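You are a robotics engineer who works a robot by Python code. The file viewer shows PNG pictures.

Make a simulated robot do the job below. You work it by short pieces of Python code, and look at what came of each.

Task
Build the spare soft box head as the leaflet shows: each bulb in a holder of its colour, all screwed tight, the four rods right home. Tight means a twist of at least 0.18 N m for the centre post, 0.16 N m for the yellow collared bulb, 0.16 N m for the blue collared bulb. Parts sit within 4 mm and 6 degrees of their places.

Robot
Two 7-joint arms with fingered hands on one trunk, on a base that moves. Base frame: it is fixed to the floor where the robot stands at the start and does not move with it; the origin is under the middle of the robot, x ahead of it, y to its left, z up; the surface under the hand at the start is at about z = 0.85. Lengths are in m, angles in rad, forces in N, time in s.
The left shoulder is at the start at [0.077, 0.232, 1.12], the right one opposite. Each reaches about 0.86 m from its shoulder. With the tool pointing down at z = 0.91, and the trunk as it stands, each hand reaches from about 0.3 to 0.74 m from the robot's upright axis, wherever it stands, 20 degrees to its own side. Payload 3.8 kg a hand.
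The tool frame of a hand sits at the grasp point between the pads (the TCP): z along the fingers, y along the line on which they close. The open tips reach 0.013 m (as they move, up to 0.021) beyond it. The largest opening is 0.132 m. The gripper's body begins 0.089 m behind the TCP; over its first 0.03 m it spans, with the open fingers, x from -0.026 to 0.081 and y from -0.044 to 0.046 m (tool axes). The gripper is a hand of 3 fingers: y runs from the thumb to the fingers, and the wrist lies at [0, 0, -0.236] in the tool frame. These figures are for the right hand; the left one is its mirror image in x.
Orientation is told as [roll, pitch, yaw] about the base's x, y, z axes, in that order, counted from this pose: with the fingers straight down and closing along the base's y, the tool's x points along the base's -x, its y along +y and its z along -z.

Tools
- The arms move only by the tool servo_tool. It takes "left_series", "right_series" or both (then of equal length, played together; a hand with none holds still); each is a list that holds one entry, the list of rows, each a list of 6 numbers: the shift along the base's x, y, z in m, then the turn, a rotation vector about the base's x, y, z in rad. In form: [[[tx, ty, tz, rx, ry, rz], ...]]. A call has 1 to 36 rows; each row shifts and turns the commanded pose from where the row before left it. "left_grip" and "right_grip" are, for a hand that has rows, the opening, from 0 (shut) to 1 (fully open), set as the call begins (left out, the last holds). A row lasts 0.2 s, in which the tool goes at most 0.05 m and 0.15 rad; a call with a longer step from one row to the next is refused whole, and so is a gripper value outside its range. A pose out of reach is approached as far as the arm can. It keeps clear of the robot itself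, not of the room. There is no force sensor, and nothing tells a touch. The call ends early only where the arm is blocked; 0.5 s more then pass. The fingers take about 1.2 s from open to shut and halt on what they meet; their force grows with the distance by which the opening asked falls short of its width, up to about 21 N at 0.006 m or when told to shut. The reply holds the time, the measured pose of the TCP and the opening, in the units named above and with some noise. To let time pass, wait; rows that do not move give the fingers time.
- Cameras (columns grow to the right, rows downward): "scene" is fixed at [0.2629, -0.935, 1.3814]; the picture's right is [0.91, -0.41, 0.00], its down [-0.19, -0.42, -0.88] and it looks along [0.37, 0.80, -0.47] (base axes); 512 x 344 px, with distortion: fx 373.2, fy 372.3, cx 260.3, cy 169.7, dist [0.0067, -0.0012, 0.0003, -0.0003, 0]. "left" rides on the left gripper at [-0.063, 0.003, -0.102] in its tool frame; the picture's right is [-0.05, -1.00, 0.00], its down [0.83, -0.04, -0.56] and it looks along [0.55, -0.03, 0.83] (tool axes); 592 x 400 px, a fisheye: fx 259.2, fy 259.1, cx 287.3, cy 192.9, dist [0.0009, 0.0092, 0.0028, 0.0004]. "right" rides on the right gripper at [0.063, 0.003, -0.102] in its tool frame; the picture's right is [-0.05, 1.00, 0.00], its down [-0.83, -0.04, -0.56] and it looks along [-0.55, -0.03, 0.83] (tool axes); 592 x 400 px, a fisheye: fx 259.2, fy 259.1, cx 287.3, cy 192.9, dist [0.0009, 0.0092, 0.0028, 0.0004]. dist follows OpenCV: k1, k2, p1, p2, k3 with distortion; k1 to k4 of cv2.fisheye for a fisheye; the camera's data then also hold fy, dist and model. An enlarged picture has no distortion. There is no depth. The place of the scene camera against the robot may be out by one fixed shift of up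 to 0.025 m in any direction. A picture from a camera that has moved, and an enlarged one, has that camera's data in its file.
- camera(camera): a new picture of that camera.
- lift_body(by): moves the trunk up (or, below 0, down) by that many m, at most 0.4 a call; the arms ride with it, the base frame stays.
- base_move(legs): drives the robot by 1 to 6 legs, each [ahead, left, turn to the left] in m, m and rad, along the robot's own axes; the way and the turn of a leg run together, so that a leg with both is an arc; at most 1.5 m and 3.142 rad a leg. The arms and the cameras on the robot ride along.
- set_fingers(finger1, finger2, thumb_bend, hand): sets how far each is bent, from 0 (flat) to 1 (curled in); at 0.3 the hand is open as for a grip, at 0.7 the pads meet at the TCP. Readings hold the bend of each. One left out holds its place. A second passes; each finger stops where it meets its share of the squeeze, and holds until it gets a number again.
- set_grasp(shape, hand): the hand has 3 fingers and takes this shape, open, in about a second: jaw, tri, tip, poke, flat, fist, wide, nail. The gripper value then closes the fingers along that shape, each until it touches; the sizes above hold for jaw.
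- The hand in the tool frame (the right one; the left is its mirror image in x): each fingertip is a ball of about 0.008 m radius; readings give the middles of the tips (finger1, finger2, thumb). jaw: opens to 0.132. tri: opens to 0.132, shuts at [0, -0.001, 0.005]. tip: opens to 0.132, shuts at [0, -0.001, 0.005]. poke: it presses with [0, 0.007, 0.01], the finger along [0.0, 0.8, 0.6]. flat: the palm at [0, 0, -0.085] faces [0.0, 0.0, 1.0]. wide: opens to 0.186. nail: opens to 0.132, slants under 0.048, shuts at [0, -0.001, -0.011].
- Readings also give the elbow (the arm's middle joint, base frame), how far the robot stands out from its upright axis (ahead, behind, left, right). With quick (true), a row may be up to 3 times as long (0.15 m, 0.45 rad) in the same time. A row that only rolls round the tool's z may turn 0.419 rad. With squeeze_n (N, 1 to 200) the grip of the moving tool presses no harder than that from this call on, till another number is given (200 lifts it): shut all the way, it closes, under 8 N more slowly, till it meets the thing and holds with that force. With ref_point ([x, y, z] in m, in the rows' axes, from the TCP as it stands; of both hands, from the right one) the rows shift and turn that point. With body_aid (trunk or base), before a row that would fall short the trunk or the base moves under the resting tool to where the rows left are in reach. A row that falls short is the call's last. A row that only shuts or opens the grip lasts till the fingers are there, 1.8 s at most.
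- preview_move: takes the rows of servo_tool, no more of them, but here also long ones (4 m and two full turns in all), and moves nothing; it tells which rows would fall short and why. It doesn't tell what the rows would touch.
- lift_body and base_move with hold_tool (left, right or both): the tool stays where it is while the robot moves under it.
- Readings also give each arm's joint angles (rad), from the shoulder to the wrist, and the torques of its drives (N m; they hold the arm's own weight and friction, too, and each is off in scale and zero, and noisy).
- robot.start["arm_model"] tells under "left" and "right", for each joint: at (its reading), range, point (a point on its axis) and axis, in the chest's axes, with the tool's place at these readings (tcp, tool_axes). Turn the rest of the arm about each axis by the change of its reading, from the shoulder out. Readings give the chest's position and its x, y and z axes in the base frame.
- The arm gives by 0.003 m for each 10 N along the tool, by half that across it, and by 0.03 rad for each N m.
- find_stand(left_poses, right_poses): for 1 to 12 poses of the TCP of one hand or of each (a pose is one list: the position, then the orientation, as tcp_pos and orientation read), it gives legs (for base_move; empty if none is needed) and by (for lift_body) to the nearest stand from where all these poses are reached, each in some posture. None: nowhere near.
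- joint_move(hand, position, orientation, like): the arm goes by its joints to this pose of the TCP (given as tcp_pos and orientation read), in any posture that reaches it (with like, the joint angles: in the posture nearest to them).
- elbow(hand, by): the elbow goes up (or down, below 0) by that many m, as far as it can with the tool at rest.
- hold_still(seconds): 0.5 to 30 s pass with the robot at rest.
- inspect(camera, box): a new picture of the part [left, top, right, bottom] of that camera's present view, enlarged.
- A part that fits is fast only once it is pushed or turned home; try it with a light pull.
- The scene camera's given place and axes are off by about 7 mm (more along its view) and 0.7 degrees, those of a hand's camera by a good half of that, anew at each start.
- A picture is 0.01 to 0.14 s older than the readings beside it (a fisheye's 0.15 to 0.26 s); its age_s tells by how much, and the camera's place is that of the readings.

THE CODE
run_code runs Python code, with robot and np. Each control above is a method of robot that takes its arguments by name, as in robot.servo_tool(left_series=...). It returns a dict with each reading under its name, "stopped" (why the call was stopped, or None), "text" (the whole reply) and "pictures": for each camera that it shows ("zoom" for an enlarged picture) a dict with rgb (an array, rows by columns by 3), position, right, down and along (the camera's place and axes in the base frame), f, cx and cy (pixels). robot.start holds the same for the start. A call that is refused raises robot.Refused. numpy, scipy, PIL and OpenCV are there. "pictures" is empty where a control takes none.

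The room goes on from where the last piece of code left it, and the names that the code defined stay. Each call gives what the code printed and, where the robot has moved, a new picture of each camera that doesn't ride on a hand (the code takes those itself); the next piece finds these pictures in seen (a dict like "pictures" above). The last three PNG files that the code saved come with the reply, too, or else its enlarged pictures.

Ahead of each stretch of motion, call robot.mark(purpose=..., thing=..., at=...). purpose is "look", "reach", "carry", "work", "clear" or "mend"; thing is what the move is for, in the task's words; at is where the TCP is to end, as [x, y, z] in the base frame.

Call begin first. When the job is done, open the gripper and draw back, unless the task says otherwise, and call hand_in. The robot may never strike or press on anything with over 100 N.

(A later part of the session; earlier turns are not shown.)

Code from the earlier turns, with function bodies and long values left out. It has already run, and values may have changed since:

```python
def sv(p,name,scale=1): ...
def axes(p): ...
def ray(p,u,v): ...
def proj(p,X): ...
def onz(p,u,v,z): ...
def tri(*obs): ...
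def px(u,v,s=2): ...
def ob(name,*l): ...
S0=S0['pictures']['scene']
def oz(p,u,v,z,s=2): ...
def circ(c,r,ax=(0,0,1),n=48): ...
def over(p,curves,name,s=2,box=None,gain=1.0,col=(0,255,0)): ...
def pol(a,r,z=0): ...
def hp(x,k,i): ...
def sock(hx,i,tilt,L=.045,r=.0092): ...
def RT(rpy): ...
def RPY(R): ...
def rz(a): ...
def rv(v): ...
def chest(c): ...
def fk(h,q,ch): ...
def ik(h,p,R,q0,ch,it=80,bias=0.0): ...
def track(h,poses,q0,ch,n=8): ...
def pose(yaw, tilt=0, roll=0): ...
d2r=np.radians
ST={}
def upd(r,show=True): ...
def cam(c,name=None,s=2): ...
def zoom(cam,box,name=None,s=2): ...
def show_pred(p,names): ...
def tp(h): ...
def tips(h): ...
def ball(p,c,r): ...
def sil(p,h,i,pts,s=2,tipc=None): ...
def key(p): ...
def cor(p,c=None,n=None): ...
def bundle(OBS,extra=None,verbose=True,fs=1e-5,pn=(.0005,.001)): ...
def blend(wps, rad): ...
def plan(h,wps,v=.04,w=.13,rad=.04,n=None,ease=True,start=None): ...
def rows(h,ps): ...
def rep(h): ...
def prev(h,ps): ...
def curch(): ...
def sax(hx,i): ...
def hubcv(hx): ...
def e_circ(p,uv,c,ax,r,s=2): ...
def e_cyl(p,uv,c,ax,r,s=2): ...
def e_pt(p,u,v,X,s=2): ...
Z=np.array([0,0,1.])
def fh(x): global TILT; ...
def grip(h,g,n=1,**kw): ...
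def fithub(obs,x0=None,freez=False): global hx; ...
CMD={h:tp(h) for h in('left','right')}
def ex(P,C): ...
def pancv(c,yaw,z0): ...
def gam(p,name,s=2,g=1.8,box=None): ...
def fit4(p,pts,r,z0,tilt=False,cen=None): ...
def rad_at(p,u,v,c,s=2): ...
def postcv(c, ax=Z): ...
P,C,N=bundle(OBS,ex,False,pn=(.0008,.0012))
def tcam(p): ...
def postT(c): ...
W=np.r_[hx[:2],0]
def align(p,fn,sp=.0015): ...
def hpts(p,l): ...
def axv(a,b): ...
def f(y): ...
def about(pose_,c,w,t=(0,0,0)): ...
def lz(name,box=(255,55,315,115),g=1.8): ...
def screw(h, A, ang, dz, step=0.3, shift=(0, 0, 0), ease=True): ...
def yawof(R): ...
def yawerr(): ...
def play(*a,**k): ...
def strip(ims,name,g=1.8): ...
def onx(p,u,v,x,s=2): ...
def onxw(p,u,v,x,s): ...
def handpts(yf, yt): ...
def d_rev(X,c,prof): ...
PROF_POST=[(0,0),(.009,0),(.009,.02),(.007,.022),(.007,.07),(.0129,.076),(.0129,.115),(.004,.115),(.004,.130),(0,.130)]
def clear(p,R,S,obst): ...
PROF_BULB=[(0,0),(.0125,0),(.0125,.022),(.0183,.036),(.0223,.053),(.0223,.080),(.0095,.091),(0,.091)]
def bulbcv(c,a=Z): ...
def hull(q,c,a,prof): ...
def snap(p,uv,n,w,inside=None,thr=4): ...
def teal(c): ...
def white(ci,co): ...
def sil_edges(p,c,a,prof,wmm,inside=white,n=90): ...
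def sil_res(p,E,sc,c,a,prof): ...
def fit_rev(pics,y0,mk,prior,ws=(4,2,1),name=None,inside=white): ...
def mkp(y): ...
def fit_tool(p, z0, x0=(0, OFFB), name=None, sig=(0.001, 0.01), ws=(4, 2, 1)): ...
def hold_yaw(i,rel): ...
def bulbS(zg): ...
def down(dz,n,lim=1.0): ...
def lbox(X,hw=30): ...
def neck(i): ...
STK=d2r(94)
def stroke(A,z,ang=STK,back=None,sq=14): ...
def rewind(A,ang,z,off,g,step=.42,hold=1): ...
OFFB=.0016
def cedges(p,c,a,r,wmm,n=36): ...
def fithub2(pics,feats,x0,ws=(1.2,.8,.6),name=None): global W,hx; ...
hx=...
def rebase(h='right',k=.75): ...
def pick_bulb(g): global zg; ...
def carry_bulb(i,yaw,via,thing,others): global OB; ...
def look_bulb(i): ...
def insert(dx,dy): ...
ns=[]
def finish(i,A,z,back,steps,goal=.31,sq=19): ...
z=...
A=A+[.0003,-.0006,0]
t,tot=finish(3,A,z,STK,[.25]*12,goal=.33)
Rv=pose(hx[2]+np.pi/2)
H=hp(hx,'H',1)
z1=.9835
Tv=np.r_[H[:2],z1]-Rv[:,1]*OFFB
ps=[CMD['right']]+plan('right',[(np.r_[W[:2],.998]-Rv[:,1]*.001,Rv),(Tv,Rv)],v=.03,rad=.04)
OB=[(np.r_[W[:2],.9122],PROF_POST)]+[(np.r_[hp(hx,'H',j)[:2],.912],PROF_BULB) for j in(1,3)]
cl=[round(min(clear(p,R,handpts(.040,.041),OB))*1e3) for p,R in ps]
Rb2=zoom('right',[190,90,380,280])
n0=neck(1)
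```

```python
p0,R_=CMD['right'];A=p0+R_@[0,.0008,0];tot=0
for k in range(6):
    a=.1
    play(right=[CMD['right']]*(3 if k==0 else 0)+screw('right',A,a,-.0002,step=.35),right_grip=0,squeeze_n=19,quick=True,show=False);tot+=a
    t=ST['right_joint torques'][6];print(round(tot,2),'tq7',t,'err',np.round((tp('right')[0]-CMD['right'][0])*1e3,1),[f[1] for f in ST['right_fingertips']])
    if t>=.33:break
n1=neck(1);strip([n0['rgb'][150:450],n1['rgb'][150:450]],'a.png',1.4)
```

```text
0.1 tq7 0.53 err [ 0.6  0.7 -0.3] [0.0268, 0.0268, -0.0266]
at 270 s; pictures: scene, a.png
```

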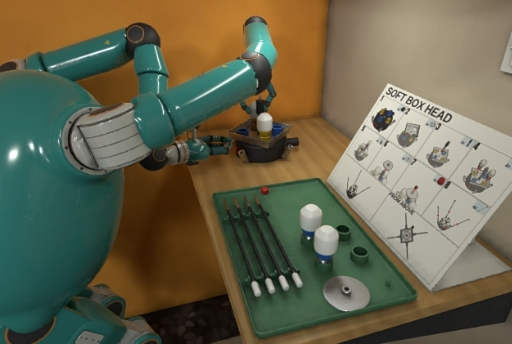

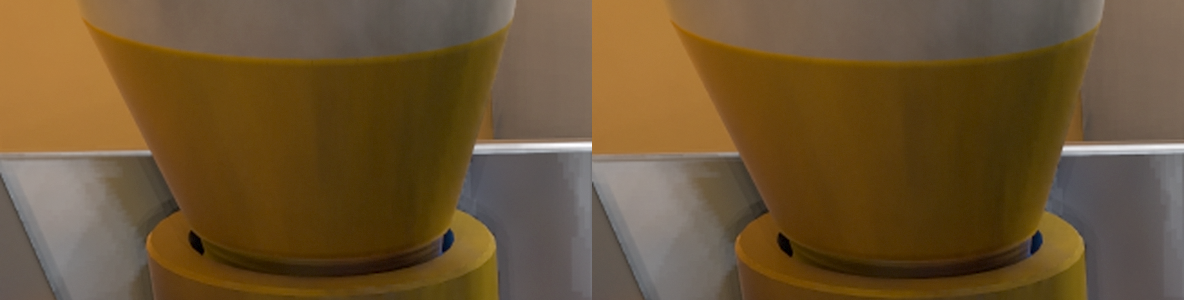

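```python
def goto_bulb(B,yaw,via,thing,others):
    p0,R_=CMD['right'];Rb=pose(yaw);Tb=np.r_[B,.934]-Rb[:,1]*OFFB
    ps=[CMD['right']]+plan('right',[(p0+[0,0,.09],R_)]+[(v,Rb) for v in via]+[(Tb+[0,0,.08],Rb),(Tb+[0,0,.035],Rb)],v=.048,rad=[.02]+[.08]*len(via)+[.035])
    OB=[(np.r_[W[:2],.9122],PROF_POST)]+[(np.r_[hp(hx,'H',j)[:2],.912],PROF_BULB) for j in others]
    cl=[round(min(clear(p,R,handpts(.036,.037),OB))*1e3) for p,R in ps];print(cl[:10]);assert min(cl)>=4
    robot.mark(purpose='reach',thing=thing,at=Tb.tolist())
    play(right=ps,right_grip=.31)
    p=zoom('right',[200,90,370,260]);return fit_tool(p,ST['right_tcp_pos'][2]-.856,name='a.png')[1]
Sb=zoom('scene',[225,105,305,165]);fithub2([Sb],[[('H',2),('H',0),('M',2),('M',3)]],hx[:3],name='b.png')
g=goto_bulb(P['b2'][:2],d2r(30),[np.array([.67,-.15,1.07])],'blue collared bulb',[1,3])
print(pick_bulb(g))
```

```text
hub [ 0.6921  0.0451 -0.1714] -9.818741234633363 shift [-0. -0.  0.] med 0.1317493541222298 117
[6, 8, 39, 38, 28, 31, 56, 65, 90, 122]
right t 274.8 tcp [ 0.6063 -0.4082  0.9694] err mm [0.7 0.4 0.4] mrad [-1. -3. -3.] w 0.0578 
   q [1.946, 2.25, -1.466, 2.042, 1.881, -1.569, -1.447] tq [2.81, 1.31, 5.57, -0.8, -0.03, -0.04, 0.09] elb [0.3507, -0.5601, 1.197]
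fit [ 0.0016 -0.0001  0.1136  0.0107  0.0019] [(90, 0.1)]
bulb axis at the tips (tool, mm) [ 0.4277 -0.2691  5.    ]
right t 275.9 tcp [ 0.6068 -0.4088  0.9289] err mm [ 0.1  1.3 -0.6] mrad [-1. -3. -3.] w 0.0533 
   q [1.888, 2.248, -1.548, 2.072, 1.836, -1.435, -1.452] tq [2.99, 2.16, 5.38, -0.94, -0.01, -0.02, 0.03] elb [0.3526, -0.5634, 1.1979]
fit [0.0005 0.0021 0.0752 0.0007 0.0023] [(89, 0.1)]
bulb axis at the tips (tool, mm) [0.453  1.9147 5.    ]
right t 277.3 tcp [ 0.6067 -0.409   0.9291] err mm [ 0.   1.1 -0.4] mrad [-2. -4. -4.] w 0.0387 
   q [1.888, 2.248, -1.548, 2.073, 1.836, -1.435, -1.452] tq [3.04, 1.62, 5.37, -0.92, 0.03, -0.06, 0.07] elb [0.3519, -0.5621, 1.1973]
[[0.0125, 0.0283, 0.005], [-0.0118, 0.0277, 0.0049], [0.0004, -0.0259, 0.0044]]
True
at 277 s; pictures: scene, b.png, a.png
```

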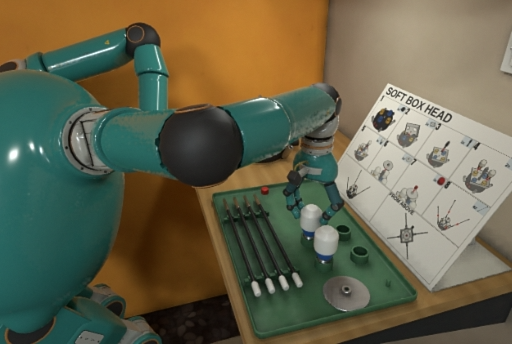

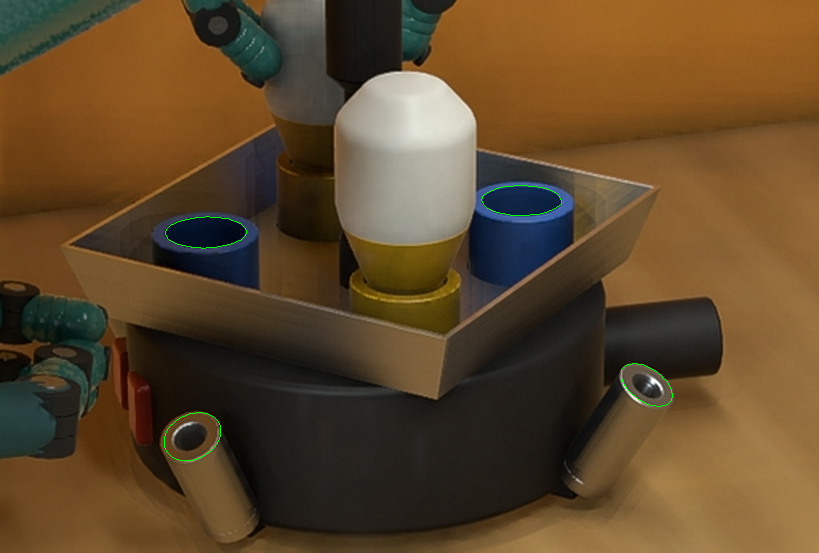

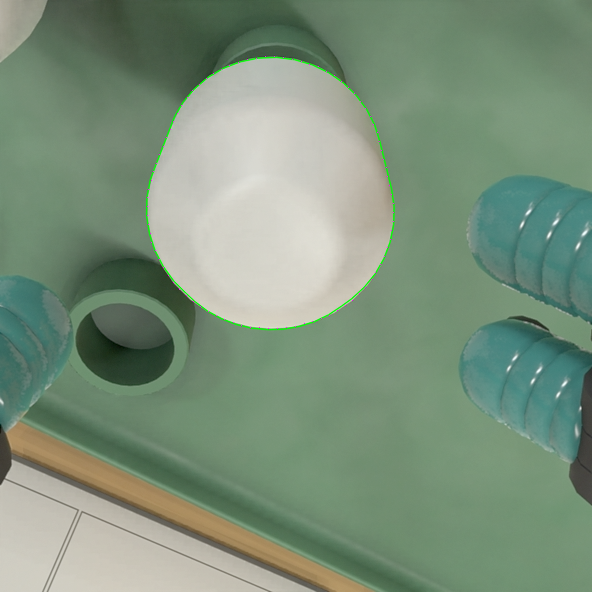

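```python
Lh=zoom('left',[155,0,385,150])
for j in(1,3):
    y=fit_rev([Lh],np.r_[hp(hx,'H',j)[:2],.9115,.0224,.051,.076,.019,.083,.012],lambda y:(y[:3],Z,[(.0183,.036),(y[3],y[4]),(y[3],y[5]),(y[6],y[7]),(y[8],.091)]),lambda y:np.r_[(y[:2]-hp(hx,'H',j)[:2])/.0007,(y[3:]-[.0224,.051,.076,.019,.083,.012])/.003],name='b.png',inside=None)
PROF_BULB=[(0,0),(.0132,0),(.0132,.026),(.0224,.051),(.0224,.078),(.012,.092),(0,.092)]
H=hp(hx,'H',0);OB=[(np.r_[W[:2],.9122],PROF_POST)]+[(np.r_[hp(hx,'H',j)[:2],.9115],PROF_BULB) for j in(1,3)]
for zt in(.984,.987):
    print(zt,np.round(np.min([clear(np.r_[H[:2],zt]-pose(hx[2]+d2r(a))[:,1]*OFFB,pose(hx[2]+d2r(a)),handpts(.0335,.0345),OB) for a in range(-54,41,2)],0)*1e3,1))
carry_bulb(0,hx[2]+d2r(40),[np.array([.74,-.14,1.055])],'blue collared bulb',[1,3])
_=look_bulb(0)
```

```text
fit [0.7023 0.0989 0.9121 0.0223 0.0499 0.078  0.02   0.0817 0.0114] [(75, 0.11)]
fit [ 0.6846 -0.0091  0.9123  0.0227  0.0493  0.0778  0.0195  0.0823  0.0115] [(76, 0.12)]
0.984 [6.  4.9 2.6]
0.987 [6.  6.7 4.4]
[328, 313, 273, 235, 199, 165, 135, 110, 84, 52, 29, 20, 11, 6]
right t 280.6 tcp [0.7474 0.0359 1.015 ] err mm [ 0.5  1.5 -1.5] mrad [ 2. -3.  2.] w 0.0375 
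   q [2.131, 0.801, -1.326, 0.97, 1.738, -1.752, -1.025] tq [17.95, 4.21, 4.81, -0.02, 0.08, 0.04, 0.08] elb [0.5836, -0.2091, 1.1892]
at 281 s; pictures: scene, b.png, a.png
```

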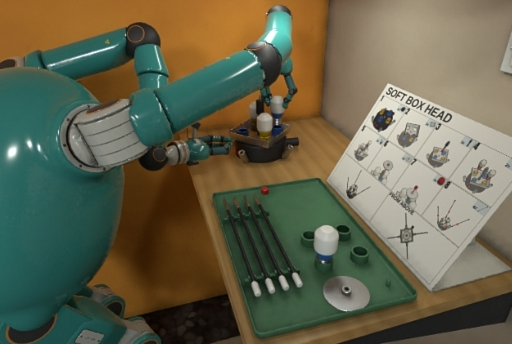

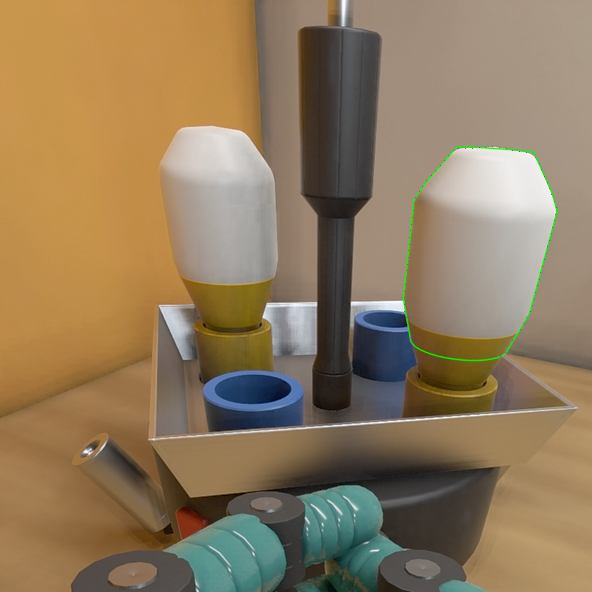

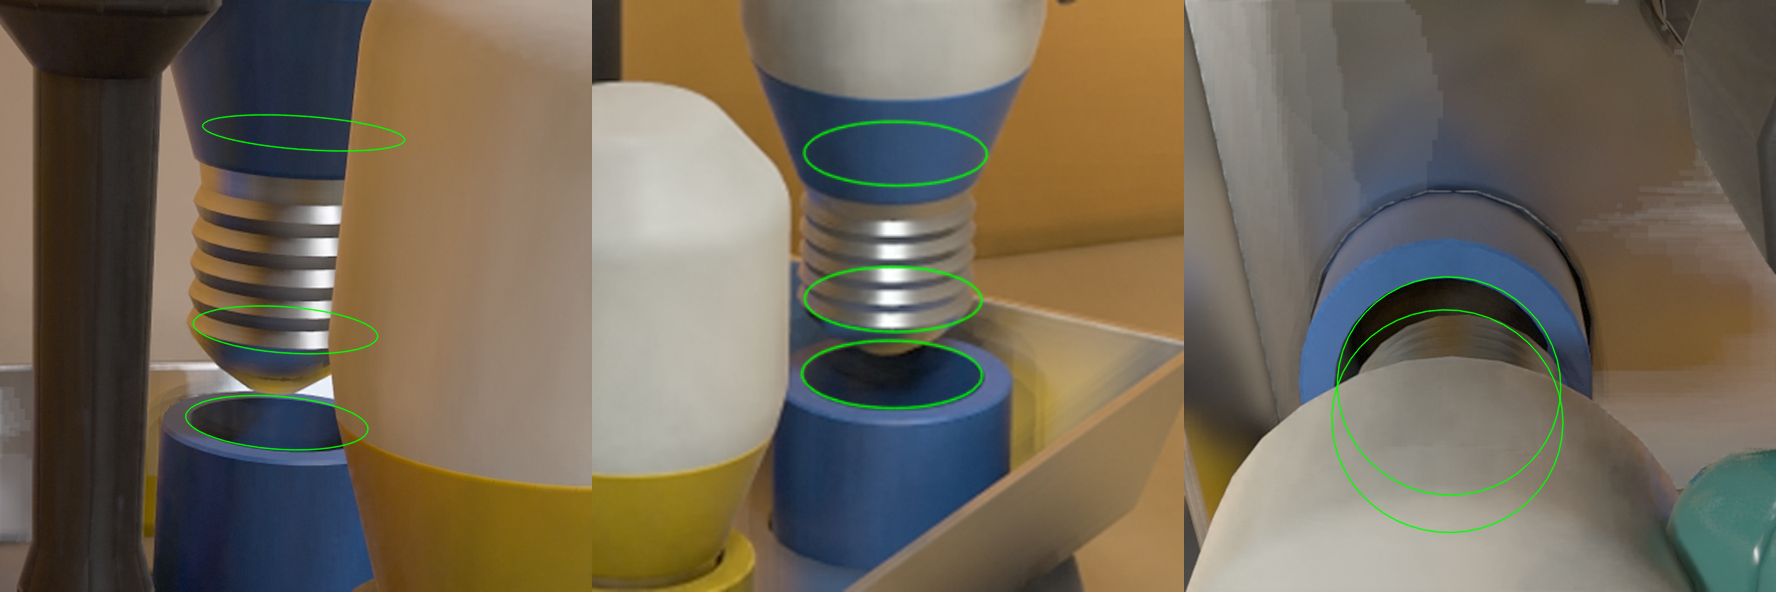

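```python
insert(.0007,-.0007)
p0,R_=CMD['right'];A=p0+R_@[0,OFFB,0]
robot.mark(purpose='work',thing='blue collared bulb',at=(p0-[0,0,.009]).tolist())
r=play(right=screw('right',A,STK,-.0005,step=.35),quick=True)
def neckS(i):
    u,v=proj(cor(S0),hp(hx,'H',i)+[0,0,.006])[0];return zoom('scene',[u-15,v-10,u+15,v+10])
n0=neck(0);print(A,hp(hx,'H',0))
def stroke(A,z,ang=STK,back=None,sq=14):
    r=rewind(A,back or ang,z,OFFB,.262,step=.44);assert not r['stopped']
    r=play(right=[CMD['right']]*2+screw('right',A,ang,-.0007*ang,step=.38),right_grip=0,squeeze_n=sq,quick=True,show=False);assert not r['stopped']
    e=(tp('right')[0]-CMD['right'][0])*1e3;print('t',ST['time_s'],'z',round(CMD['right'][0][2],4),'err',np.round(e,1),'tq',ST['right_joint torques'][4:],'w',ST['right_gripper_width']);return ST['right_joint torques'][6]
z=.997;t=stroke(A,z);z-=.001
n1=neck(0);strip([n0['rgb'][100:500],n1['rgb'][100:500]],'a.png',1.4)
```

```text
right t 281.7 tcp [0.7474 0.0333 0.9964] err mm [-0.4 -1.1  2.3] mrad [ 2. -2. -2.] w 0.0375 
   q [2.094, 0.813, -1.323, 1.007, 1.724, -1.723, -1.009] tq [17.14, 4.03, 4.69, -0.08, -0.15, 0.43, 0.05] elb [0.584, -0.2135, 1.1849]
right t 283.5 tcp [0.7451 0.0354 0.9943] err mm [-0.5  0.3  0.7] mrad [ 2.  3. -0.] w 0.0374 
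   q [2.126, 0.819, -1.381, 1.011, 1.772, -1.7, 0.634] tq [16.99, 3.98, 3.53, -1.07, -0.37, -0.03, 0.13] elb [0.5854, -0.2111, 1.185]
[0.747  0.0358 0.9941] [0.7461 0.0358 0.9364]
t 288.4 z 0.9959 err [-0.6 -0.6  0.1] tq [0.52, -0.04, 0.1] w 0.0381
at 288 s; pictures: scene, a.png
```

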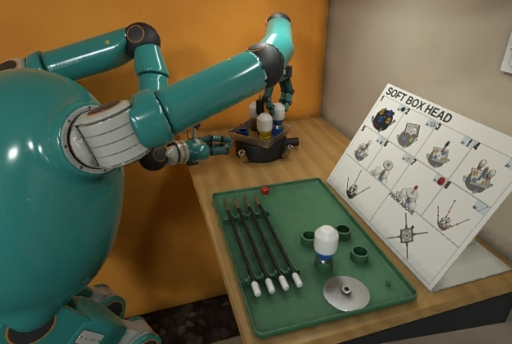

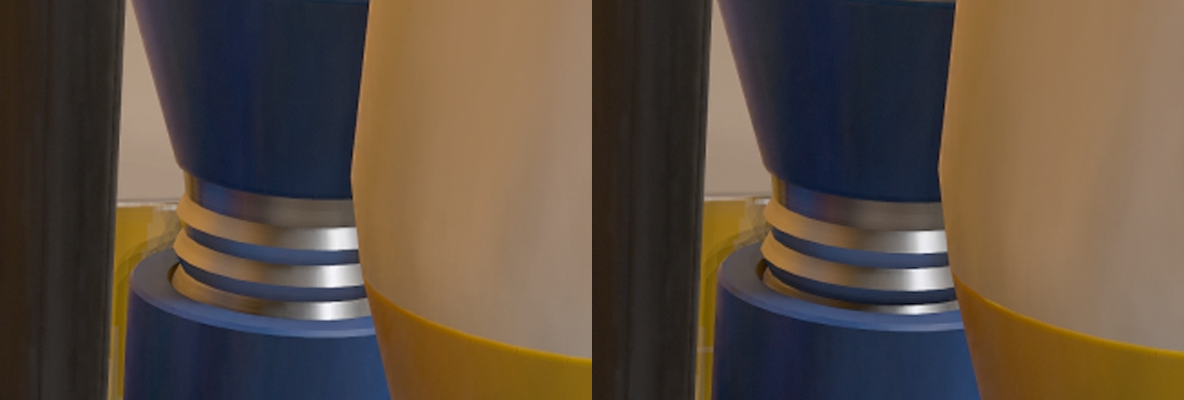

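```python
A=A+[-.0005,-.0003,0];ns=[]
for k in range(9):
    t=stroke(A,max(z,.9885));z-=.00105
    if t>.2:break
ns.append(neck(0)['rgb'][100:500])
if t<=.2: t,tot=finish(0,A,.988,STK,[.45]+[.2]*12,goal=.32);ns.append(neck(0)['rgb'][100:500])
strip(ns,'a.png',1.4)
```

```text
t 293.4 z 0.9949 err [-0.1 -0.3 -1.9] tq [-0.05, -0.55, 0.05] w 0.0386
t 298.4 z 0.9938 err [1.  0.2 1. ] tq [-0.04, -0.56, 0.14] w 0.0371
t 303.4 z 0.9928 err [ 1.  -0.1 -0.3] tq [0.04, -0.5, 0.13] w 0.0372
t 308.4 z 0.9917 err [0.3 1.2 0.6] tq [-0.22, -0.16, 0.11] w 0.0372
t 313.8 z 0.9907 err [-0.3  0.3  0.1] tq [0.34, -0.49, 0.12] w 0.0367
t 319.3 z 0.9896 err [-0.2 -0.  -0.8] tq [0.08, -0.42, 0.12] w 0.0364
t 324.3 z 0.9886 err [ 0.4 -0.3  0.1] tq [0.44, -0.37, 0.12] w 0.0375
t 329.3 z 0.9875 err [-0.8  0.8 -0. ] tq [0.08, -0.89, 0.12] w 0.038
t 334.1 z 0.9874 err [ 0.6 -0.7  0.4] tq [0.76, -0.72, 0.13] w 0.0367
0.45 tq7 0.15 err [-0.8  0.2  0.5] [0.0242, 0.0258, -0.027]
0.65 tq7 0.29 err [-0.2 -1.2  2.4] [0.0242, 0.0258, -0.027]
0.78 tq7 0.33 err [-0.3 -1.3  2.4] [0.0242, 0.0267, -0.027]
at 340 s; pictures: scene, a.png
```

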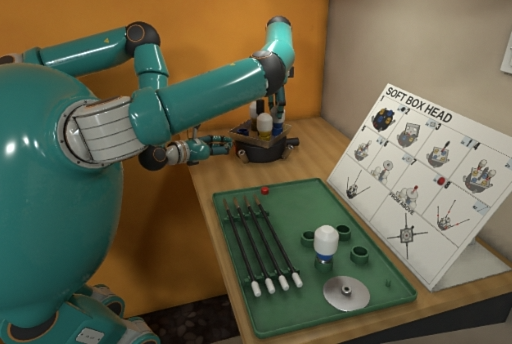

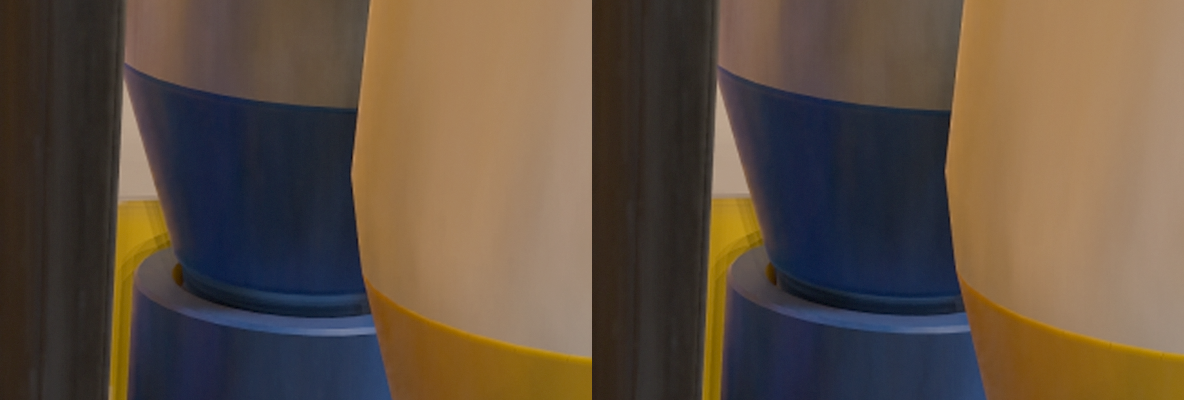

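```python
Sb=zoom('scene',[225,105,305,165]);fithub2([Sb],[[('H',2),('M',2),('M',3)]],hx[:3])
rebase(k=.3)
g=goto_bulb(P['b1'][:2],d2r(25),[np.array([.70,-.15,1.07])],'blue collared bulb',[0,1,3])
print(pick_bulb(g))
```

```text
hub [ 0.692   0.0452 -0.1764] -10.104748286015722 shift [-0.  0.  0.] med 0.12449827178213055 87
[6, 12, 40, 42, 40, 59, 65, 86, 116, 150]
right t 345.8 tcp [ 0.5931 -0.4831  0.967 ] err mm [-2.4 -0.2 -2. ] mrad [ 3. -2.  4.] w 0.0575 
   q [1.801, 2.365, -1.522, 1.943, 1.887, -1.475, -1.627] tq [1.34, 1.58, 5.45, -0.94, -0.03, 0.01, 0.05] elb [0.3062, -0.5732, 1.2199]
fit [-0.0014  0.0018  0.11    0.0166  0.0014] [(90, 0.07)]
bulb axis at the tips (tool, mm) [-3.1432  1.6726  5.    ]
right t 347.1 tcp [ 0.5962 -0.4797  0.9295] err mm [-0.3  2.   0. ] mrad [ 3. -2.  4.] w 0.0536 
   q [1.78, 2.358, -1.578, 1.965, 1.868, -1.375, -1.621] tq [1.29, 2.83, 5.21, -0.94, -0.04, 0.06, 0.03] elb [0.3153, -0.5681, 1.2115]
fit [ 0.002   0.0008  0.0725  0.0008 -0.0016] [(87, 0.12)]
bulb axis at the tips (tool, mm) [1.9167 0.8633 5.    ]
off
False
at 347 s; pictures: scene, a.png
```

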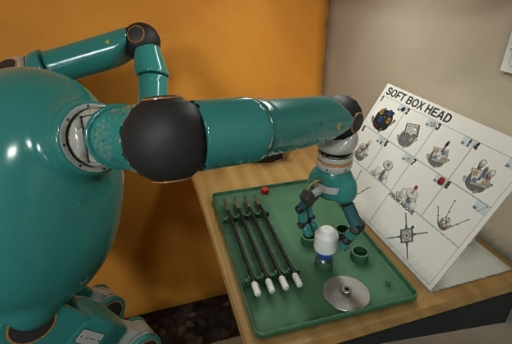

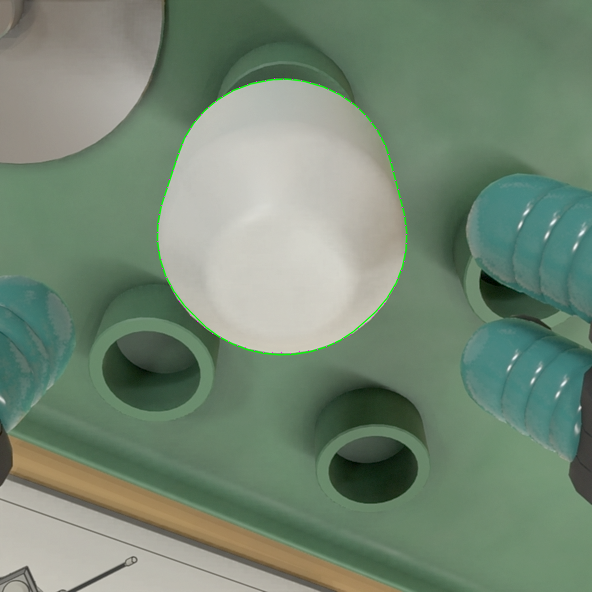

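```python
p0,R_=CMD['right'];play(right=[(p0+R_@[.0012,-.0005,0],R_)],show=False)
grip('right',0,squeeze_n=7);print(ST['right_fingertips']);zg=ST['right_tcp_pos'][2]-.856
H=hp(hx,'H',2);OB=[(np.r_[W[:2],.9122],PROF_POST)]+[(np.r_[hp(hx,'H',j)[:2],.9115],PROF_BULB) for j in(1,3)]
print(np.round(np.min([clear(np.r_[H[:2],.9875]-pose(hx[2]+d2r(a))[:,1]*OFFB,pose(hx[2]+d2r(a)),handpts(.0335,.0345),OB) for a in range(-40,55,2)],0)*1e3,1))
carry_bulb(2,hx[2]+d2r(54),[np.array([.615,-.13,1.075]),np.array([.625,.04,1.07])],'blue collared bulb',[0,1,3])
_=look_bulb(2)
```

```text
right t 348.9 tcp [ 0.5966 -0.4824  0.9291] err mm [ 1.   0.2 -0.4] mrad [ 3. -2.  4.] w 0.0377 
   q [1.78, 2.361, -1.58, 1.963, 1.868, -1.374, -1.625] tq [1.57, 2.37, 5.47, -1.12, 0.01, 0.02, 0.06] elb [0.3133, -0.5693, 1.2133]
[[0.0123, 0.0275, 0.005], [-0.0122, 0.0274, 0.0048], [-0.0003, -0.0274, 0.0039]]
[6.  7.  4.7]
[399, 385, 346, 308, 272, 237, 202, 171, 139, 102, 67, 40, 32, 28, 13, 7]
right t 352.5 tcp [0.6401 0.0558 1.0193] err mm [0.9 2.1 2.8] mrad [-3.  1. -2.] w 0.0373 
   q [2.119, 0.876, -1.281, 1.431, 1.81, -1.726, -0.867] tq [16.58, 4.11, 5.8, -0.49, 0.0, 0.05, 0.08] elb [0.5821, -0.2349, 1.2023]
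at 353 s; pictures: scene, a.png
```

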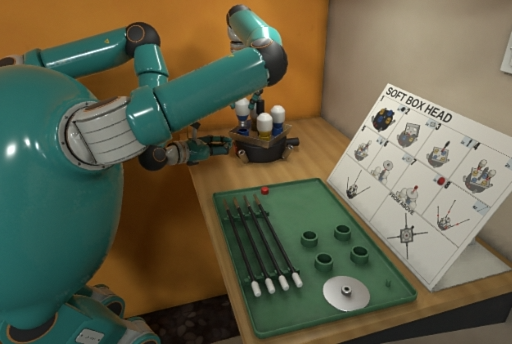

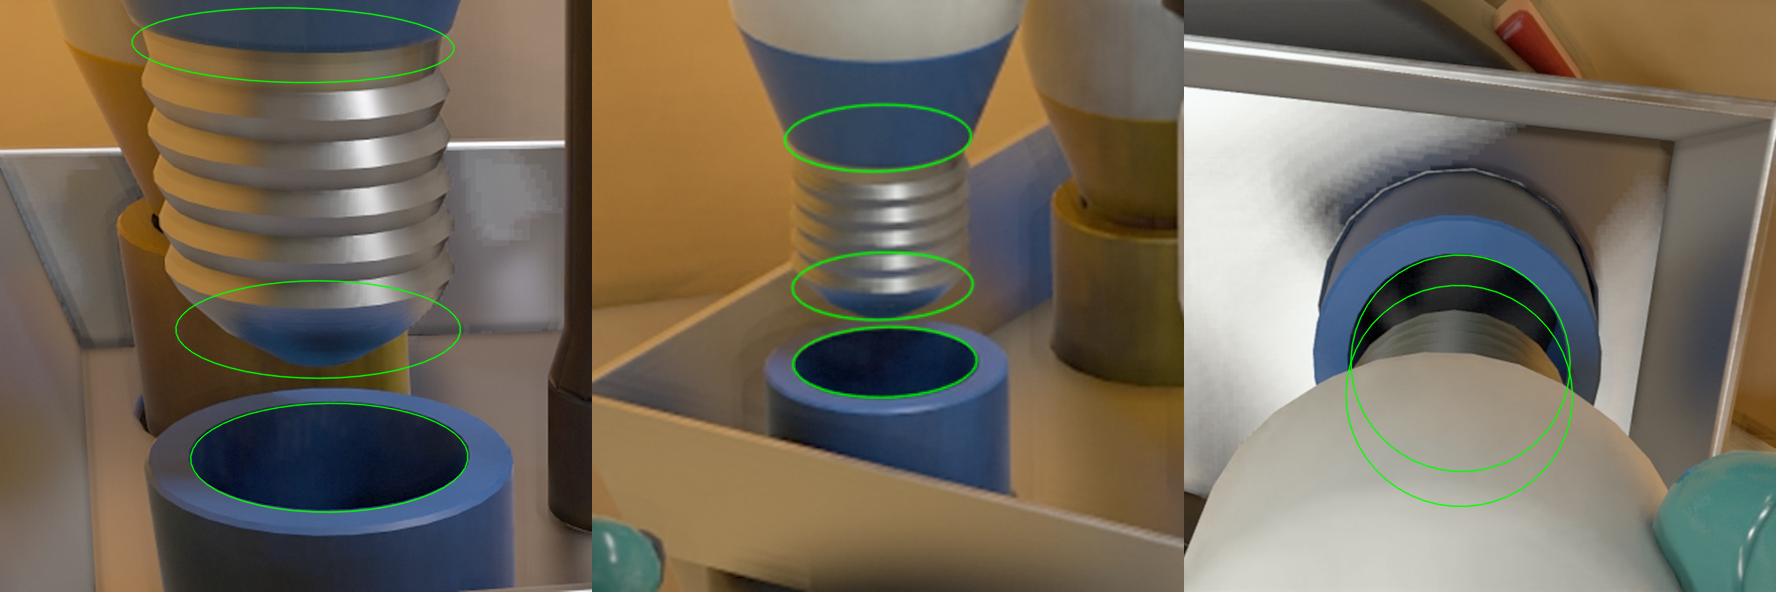

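```python
import inspect as _i
print(STK,OFFB)
print(CMD['right'][0],tp('right'))
```

```text
1.6406094968746698 0.0016
[0.6392 0.0537 1.0165] (array([0.6401, 0.0558, 1.0193]), array([[-0.7221, -0.6918, -0.0015],
       [-0.6918,  0.7221, -0.0028],
       [ 0.003 , -0.001 , -1.    ]]))
at 353 s; pictures: none, as the robot has not moved
```

```python
robot.mark(purpose='carry',thing='blue collared bulb',at=[0.640,0.055,0.994])
insert(0.0001,-0.0004)
n1=neck(2)['rgb'];print(ST['right_joint torques'],(tp('right')[0]-CMD['right'][0])*1e3)
p0,R_=CMD['right'];A=p0+R_@[0,OFFB,0];print(A,hp(hx,'H',2))
s1=zoom('scene',[215,75,315,165],'s.png',1)
strip([n1],'n.png')
```

```text
right t 353.7 tcp [0.6396 0.0542 0.9967] err mm [-0.2 -0.1  2.6] mrad [-1.  0. -2.] w 0.0378 
   q [2.077, 0.883, -1.286, 1.471, 1.784, -1.689, -0.85] tq [15.09, 3.72, 5.13, -0.25, -0.13, 0.24, 0.1] elb [0.5858, -0.2382, 1.1922]
[15.09, 3.72, 5.13, -0.25, -0.13, 0.24, 0.1] [-0.1503 -0.14    2.6   ]
[0.6386 0.0555 0.9941] [0.6381 0.0548 0.9364]
at 354 s; pictures: scene, s.png, n.png
```

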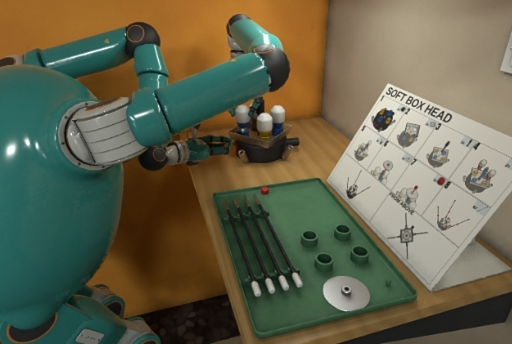

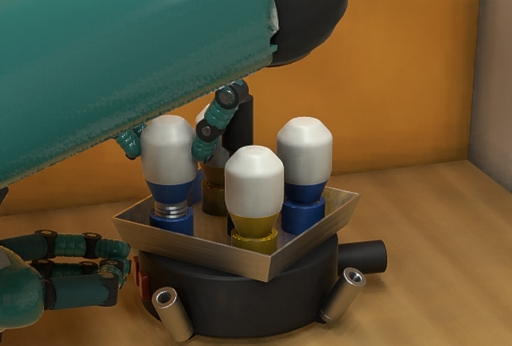

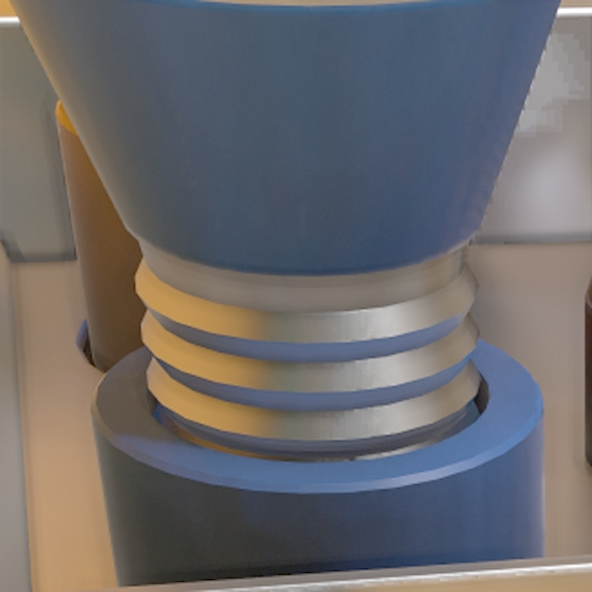

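```python
robot.mark(purpose='work',thing='blue collared bulb',at=[A[0],A[1],.988])
play(right=screw('right',A,STK,-.0005,step=.35),quick=True)
ims=[neck(2)['rgb']];z=.997
for k in range(3):
    t=stroke(A,max(z,.9885));z-=.00105
    if t>.2:break
ims.append(neck(2)['rgb']);strip(ims,'n.png')
```

```text
right t 355.3 tcp [0.6369 0.0543 0.9953] err mm [-0.5 -0.2  1.7] mrad [-4. -2. -1.] w 0.0384 
   q [2.182, 0.906, -1.424, 1.485, 1.866, -1.614, 0.778] tq [15.33, 3.58, 4.49, -0.32, 0.04, -0.22, 0.11] elb [0.5805, -0.2407, 1.2097]
t 360.4 z 0.9959 err [-0.1  0.3  1. ] tq [0.43, 0.02, 0.13] w 0.0385
t 365.3 z 0.9948 err [-0.3 -0.6 -0.9] tq [-0.04, 0.0, 0.11] w 0.0365
t 370.1 z 0.9938 err [-0.7 -0.1  0. ] tq [-0.02, -0.42, 0.11] w 0.0374
at 370 s; pictures: scene, n.png
```

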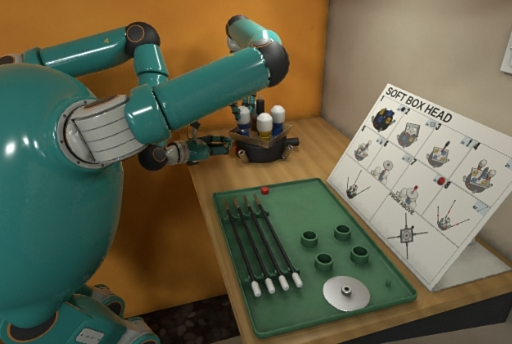

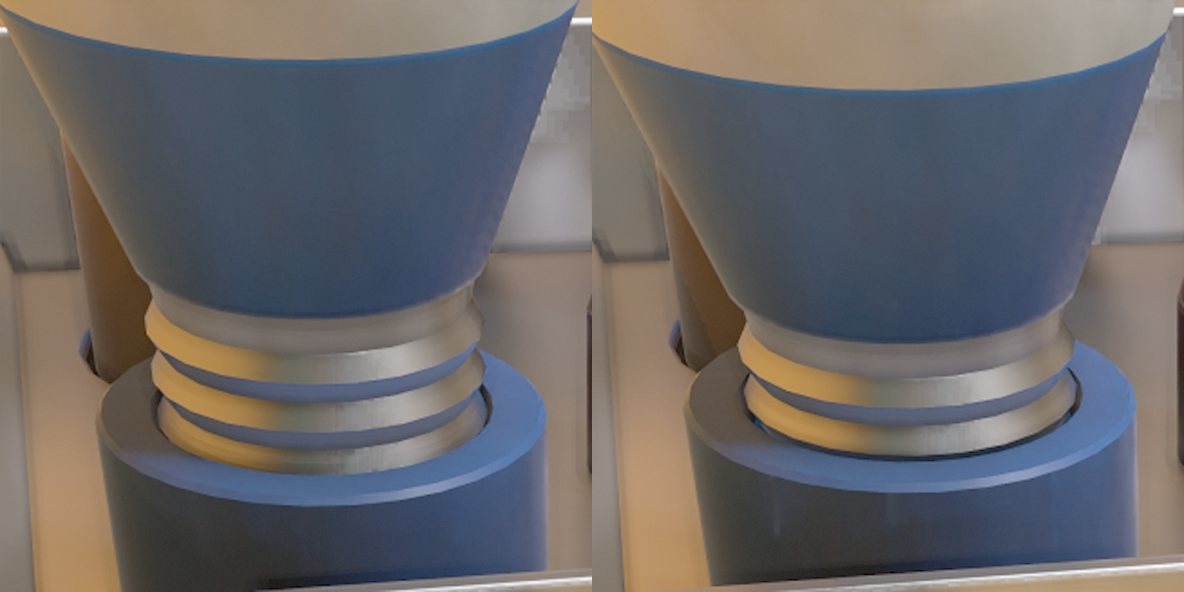

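```python
for k in range(7):
    t=stroke(A,max(z,.9885));z-=.00105
    if t>.2:break
strip([neck(2)['rgb']],'n.png')
```

```text
t 375.1 z 0.9927 err [-0.  -0.7 -1. ] tq [0.05, -0.69, 0.15] w 0.0381
t 380.0 z 0.9917 err [-0.1 -0.2 -0.6] tq [-0.3, -0.1, 0.11] w 0.0365
t 385.3 z 0.9906 err [0.7 2.  1. ] tq [0.01, -0.46, 0.1] w 0.0371
t 390.2 z 0.9896 err [-0.4  0.2  0.7] tq [0.29, -0.52, 0.12] w 0.0374
t 395.1 z 0.9885 err [ 0.3 -0.3  0.3] tq [-0.07, -0.41, 0.09] w 0.0374
t 400.0 z 0.9875 err [-0.4 -0.7 -0.4] tq [0.03, -0.61, 0.1] w 0.0385
t 404.8 z 0.9874 err [ 0.5 -0.8  0.5] tq [0.27, -0.63, 0.11] w 0.038
at 405 s; pictures: scene, n.png
```

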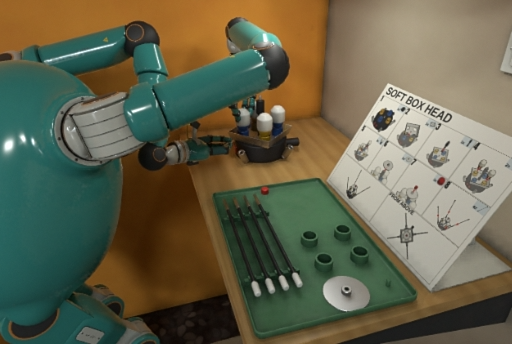

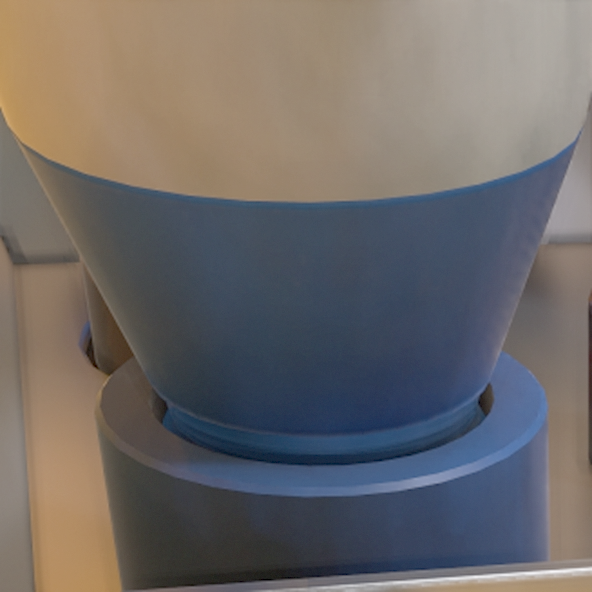

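```python
t,tot=finish(2,A,.988,STK,[.45]+[.2]*12,goal=.32)
strip([neck(2)['rgb']],'n.png');print(t,tot)
```

```text
0.45 tq7 0.11 err [ 0.3 -0.7 -0. ] [0.0262, 0.0269, -0.0277]
0.65 tq7 0.28 err [ 0.4 -0.6  0.1] [0.0262, 0.0269, -0.0277]
0.78 tq7 0.35 err [ 0.5 -0.4  0.1] [0.0262, 0.0269, -0.0277]
0.35 0.78
at 411 s; pictures: scene, n.png
```

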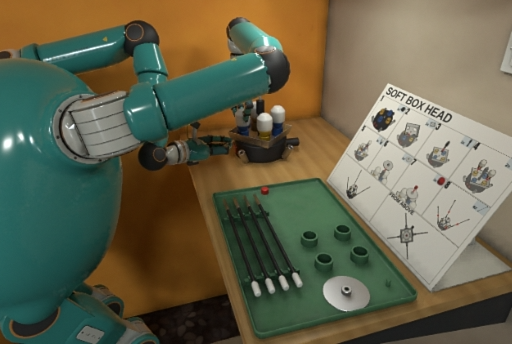

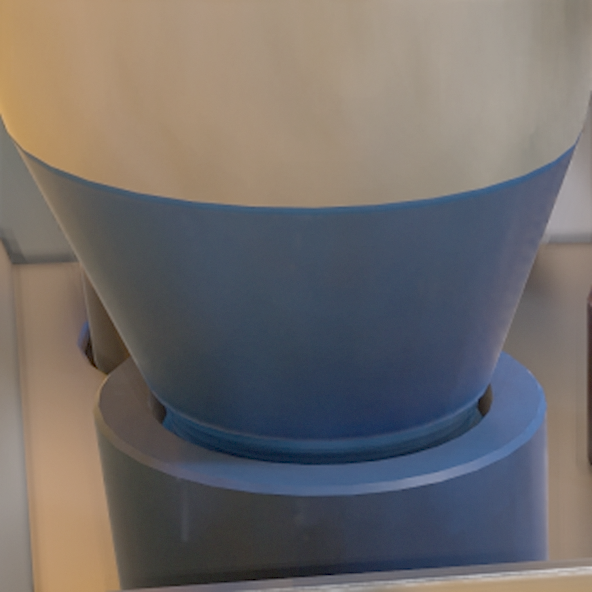

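```python
a=zoom('scene',[312,262,388,322],'d.png',2)
b=zoom('scene',[350,150,450,220],'l1.png',2)
c=zoom('scene',[330,160,490,290],'l2.png',2)
print(P['disc'],P['cap'],yawof(CMD['right'][1])*57.3,ST['right_joint angles'] if 'right_joint angles' in ST else ST.keys())
```

```text
[ 0.5947 -0.5583  0.867 ] [ 0.6032 -0.1851  0.8671] -0.7955149006393263 [1.986, 0.866, -1.262, 1.48, 1.738, -1.667, -0.087]
at 411 s; pictures: d.png, l1.png, l2.png
```

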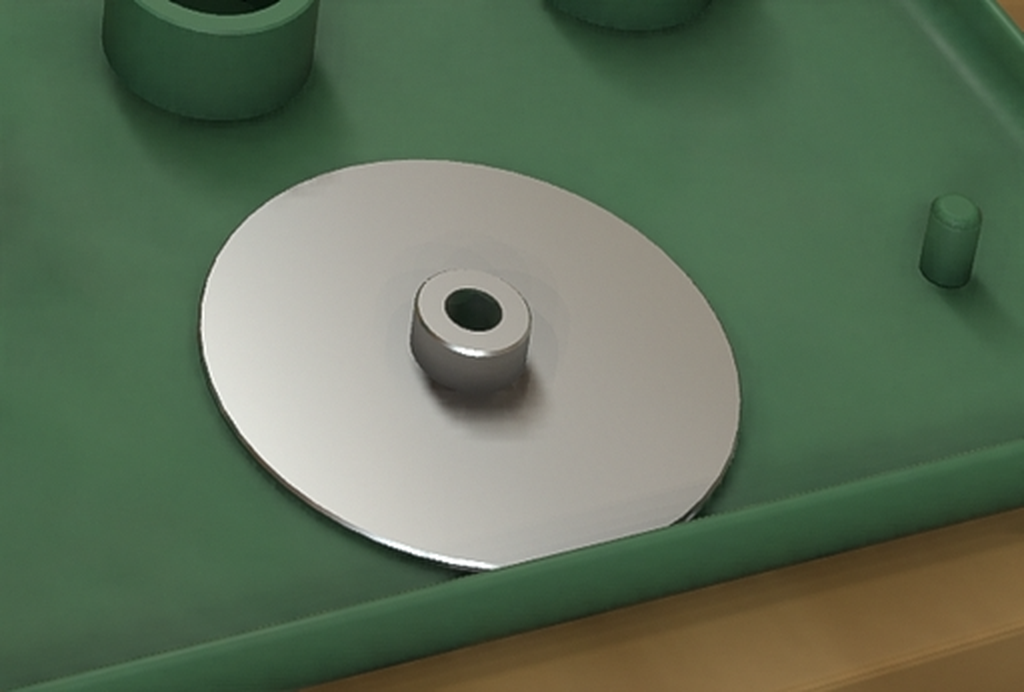

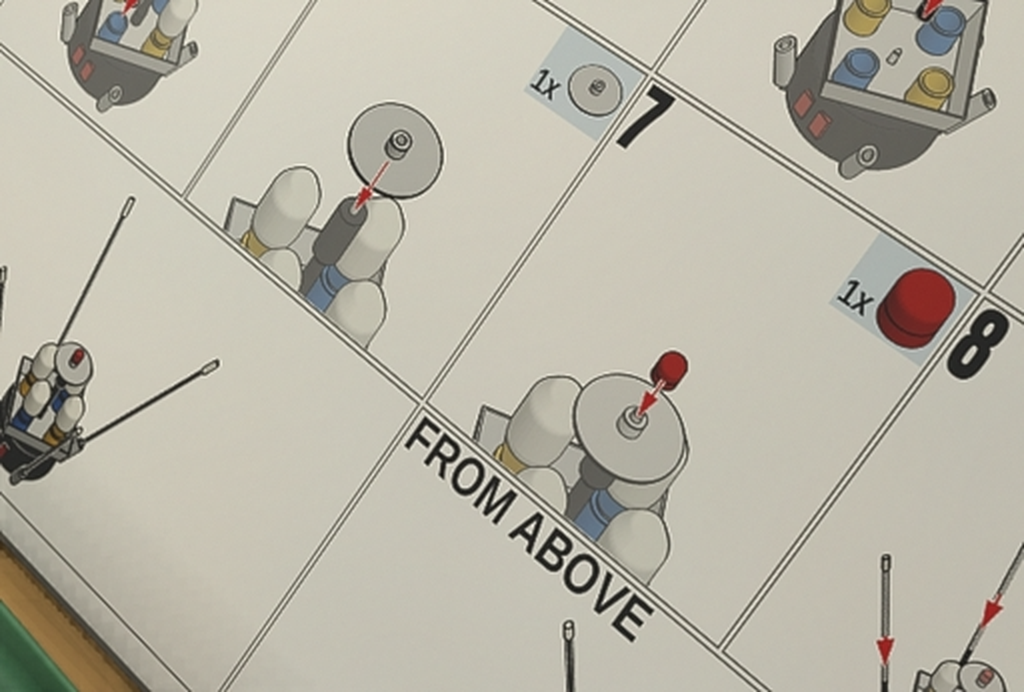

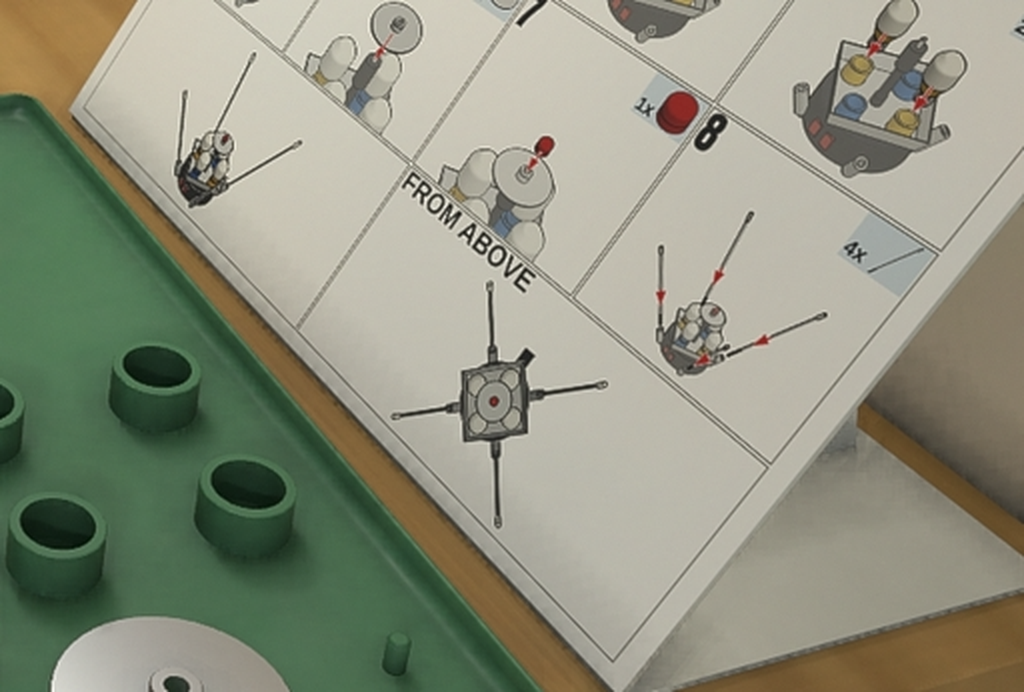

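```python
print(ST['right_fingertips'])
p0,R0_=CMD['right']
D0=np.array([.5946,-.5582,.867]);Rd=pose(d2r(-15))
pa=D0-Rd[:,1]*.002+[0,0,.055]
ps1=[CMD['right']]*2+plan('right',[(p0+[0,0,.085],R0_)],v=.03)
ps2=plan('right',[(p0+[-.01,-.16,.10],R0_),(pa+[0,.03,.05],Rd),(pa,Rd)],v=.045,rad=.08,start=ps1[-1])
print(len(ps1),len(ps2))
prev('right',ps1+ps2)
```

```text
[[0.0126, 0.0262, 0.0052], [-0.0119, 0.0269, 0.0046], [0.0006, -0.0277, 0.0047]]
7 17
every row is in reach
right fingertips at the last pose, as now bent (base frame): [[0.588, -0.533, 0.917], [0.612, -0.538, 0.917], [0.586, -0.587, 0.918]]
at 411 s; pictures: scene
```

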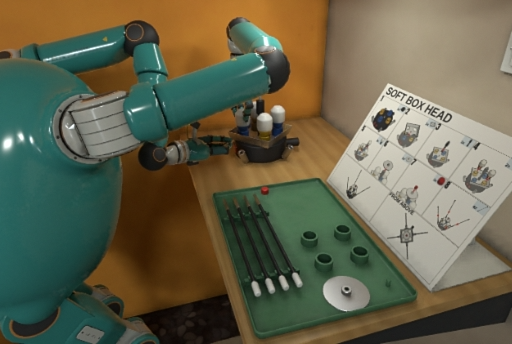

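```python
robot.mark(purpose='clear',thing='blue collared bulb',at=ps1[-1][0].tolist())
play(right=ps1,right_grip=.31)
robot.mark(purpose='reach',thing='disc',at=[.5946,-.560,.872])
play(right=ps2,right_grip=.17)
print(ST['right_fingertips'])
Rp=cam('right','r.png',2)
uv=proj(cor(Rp),[D0])[0];print(uv)
Zr=zoom('right',[uv[0]-50,uv[1]-40,uv[0]+50,uv[1]+40])
over(Zr,[circ(D0,.009),circ(D0-[0,0,.009],.009),[D0]],'z.png',2)
Zs=zoom('scene',[312,252,388,322]);over(Zs,[circ(D0,.009),circ(D0-[0,0,.009],.009),[D0]]+[ball(Zs,t,.008) for t in tips('right')],'s.png',2)
```

```text
right t 414.0 tcp [0.6385 0.054  1.0736] err mm [-0.1  0.1  1.1] mrad [2. 2. 5.] w 0.0577 
   q [2.147, 0.86, -1.234, 1.358, 1.833, -1.806, -0.122] tq [16.55, 3.73, 5.26, -0.4, -0.03, 0.02, 0.1] elb [0.5729, -0.2286, 1.2308]
right t 417.8 tcp [ 0.5931 -0.5627  0.9218] err mm [-1.  -2.6 -0.2] mrad [-4.  2.  6.] w 0.0312 
   q [1.824, 2.393, -1.731, 1.765, 1.857, -1.361, -1.182] tq [0.18, 1.95, 5.78, -0.78, -0.07, 0.02, 0.1] elb [0.3013, -0.5704, 1.2105]
[[0.0117, 0.0245, 0.0046], [-0.012, 0.0239, 0.0052], [-0.0002, -0.0253, 0.0044]]
[286.8222 136.9567]
at 418 s; pictures: scene, r.png, z.png, s.png
```

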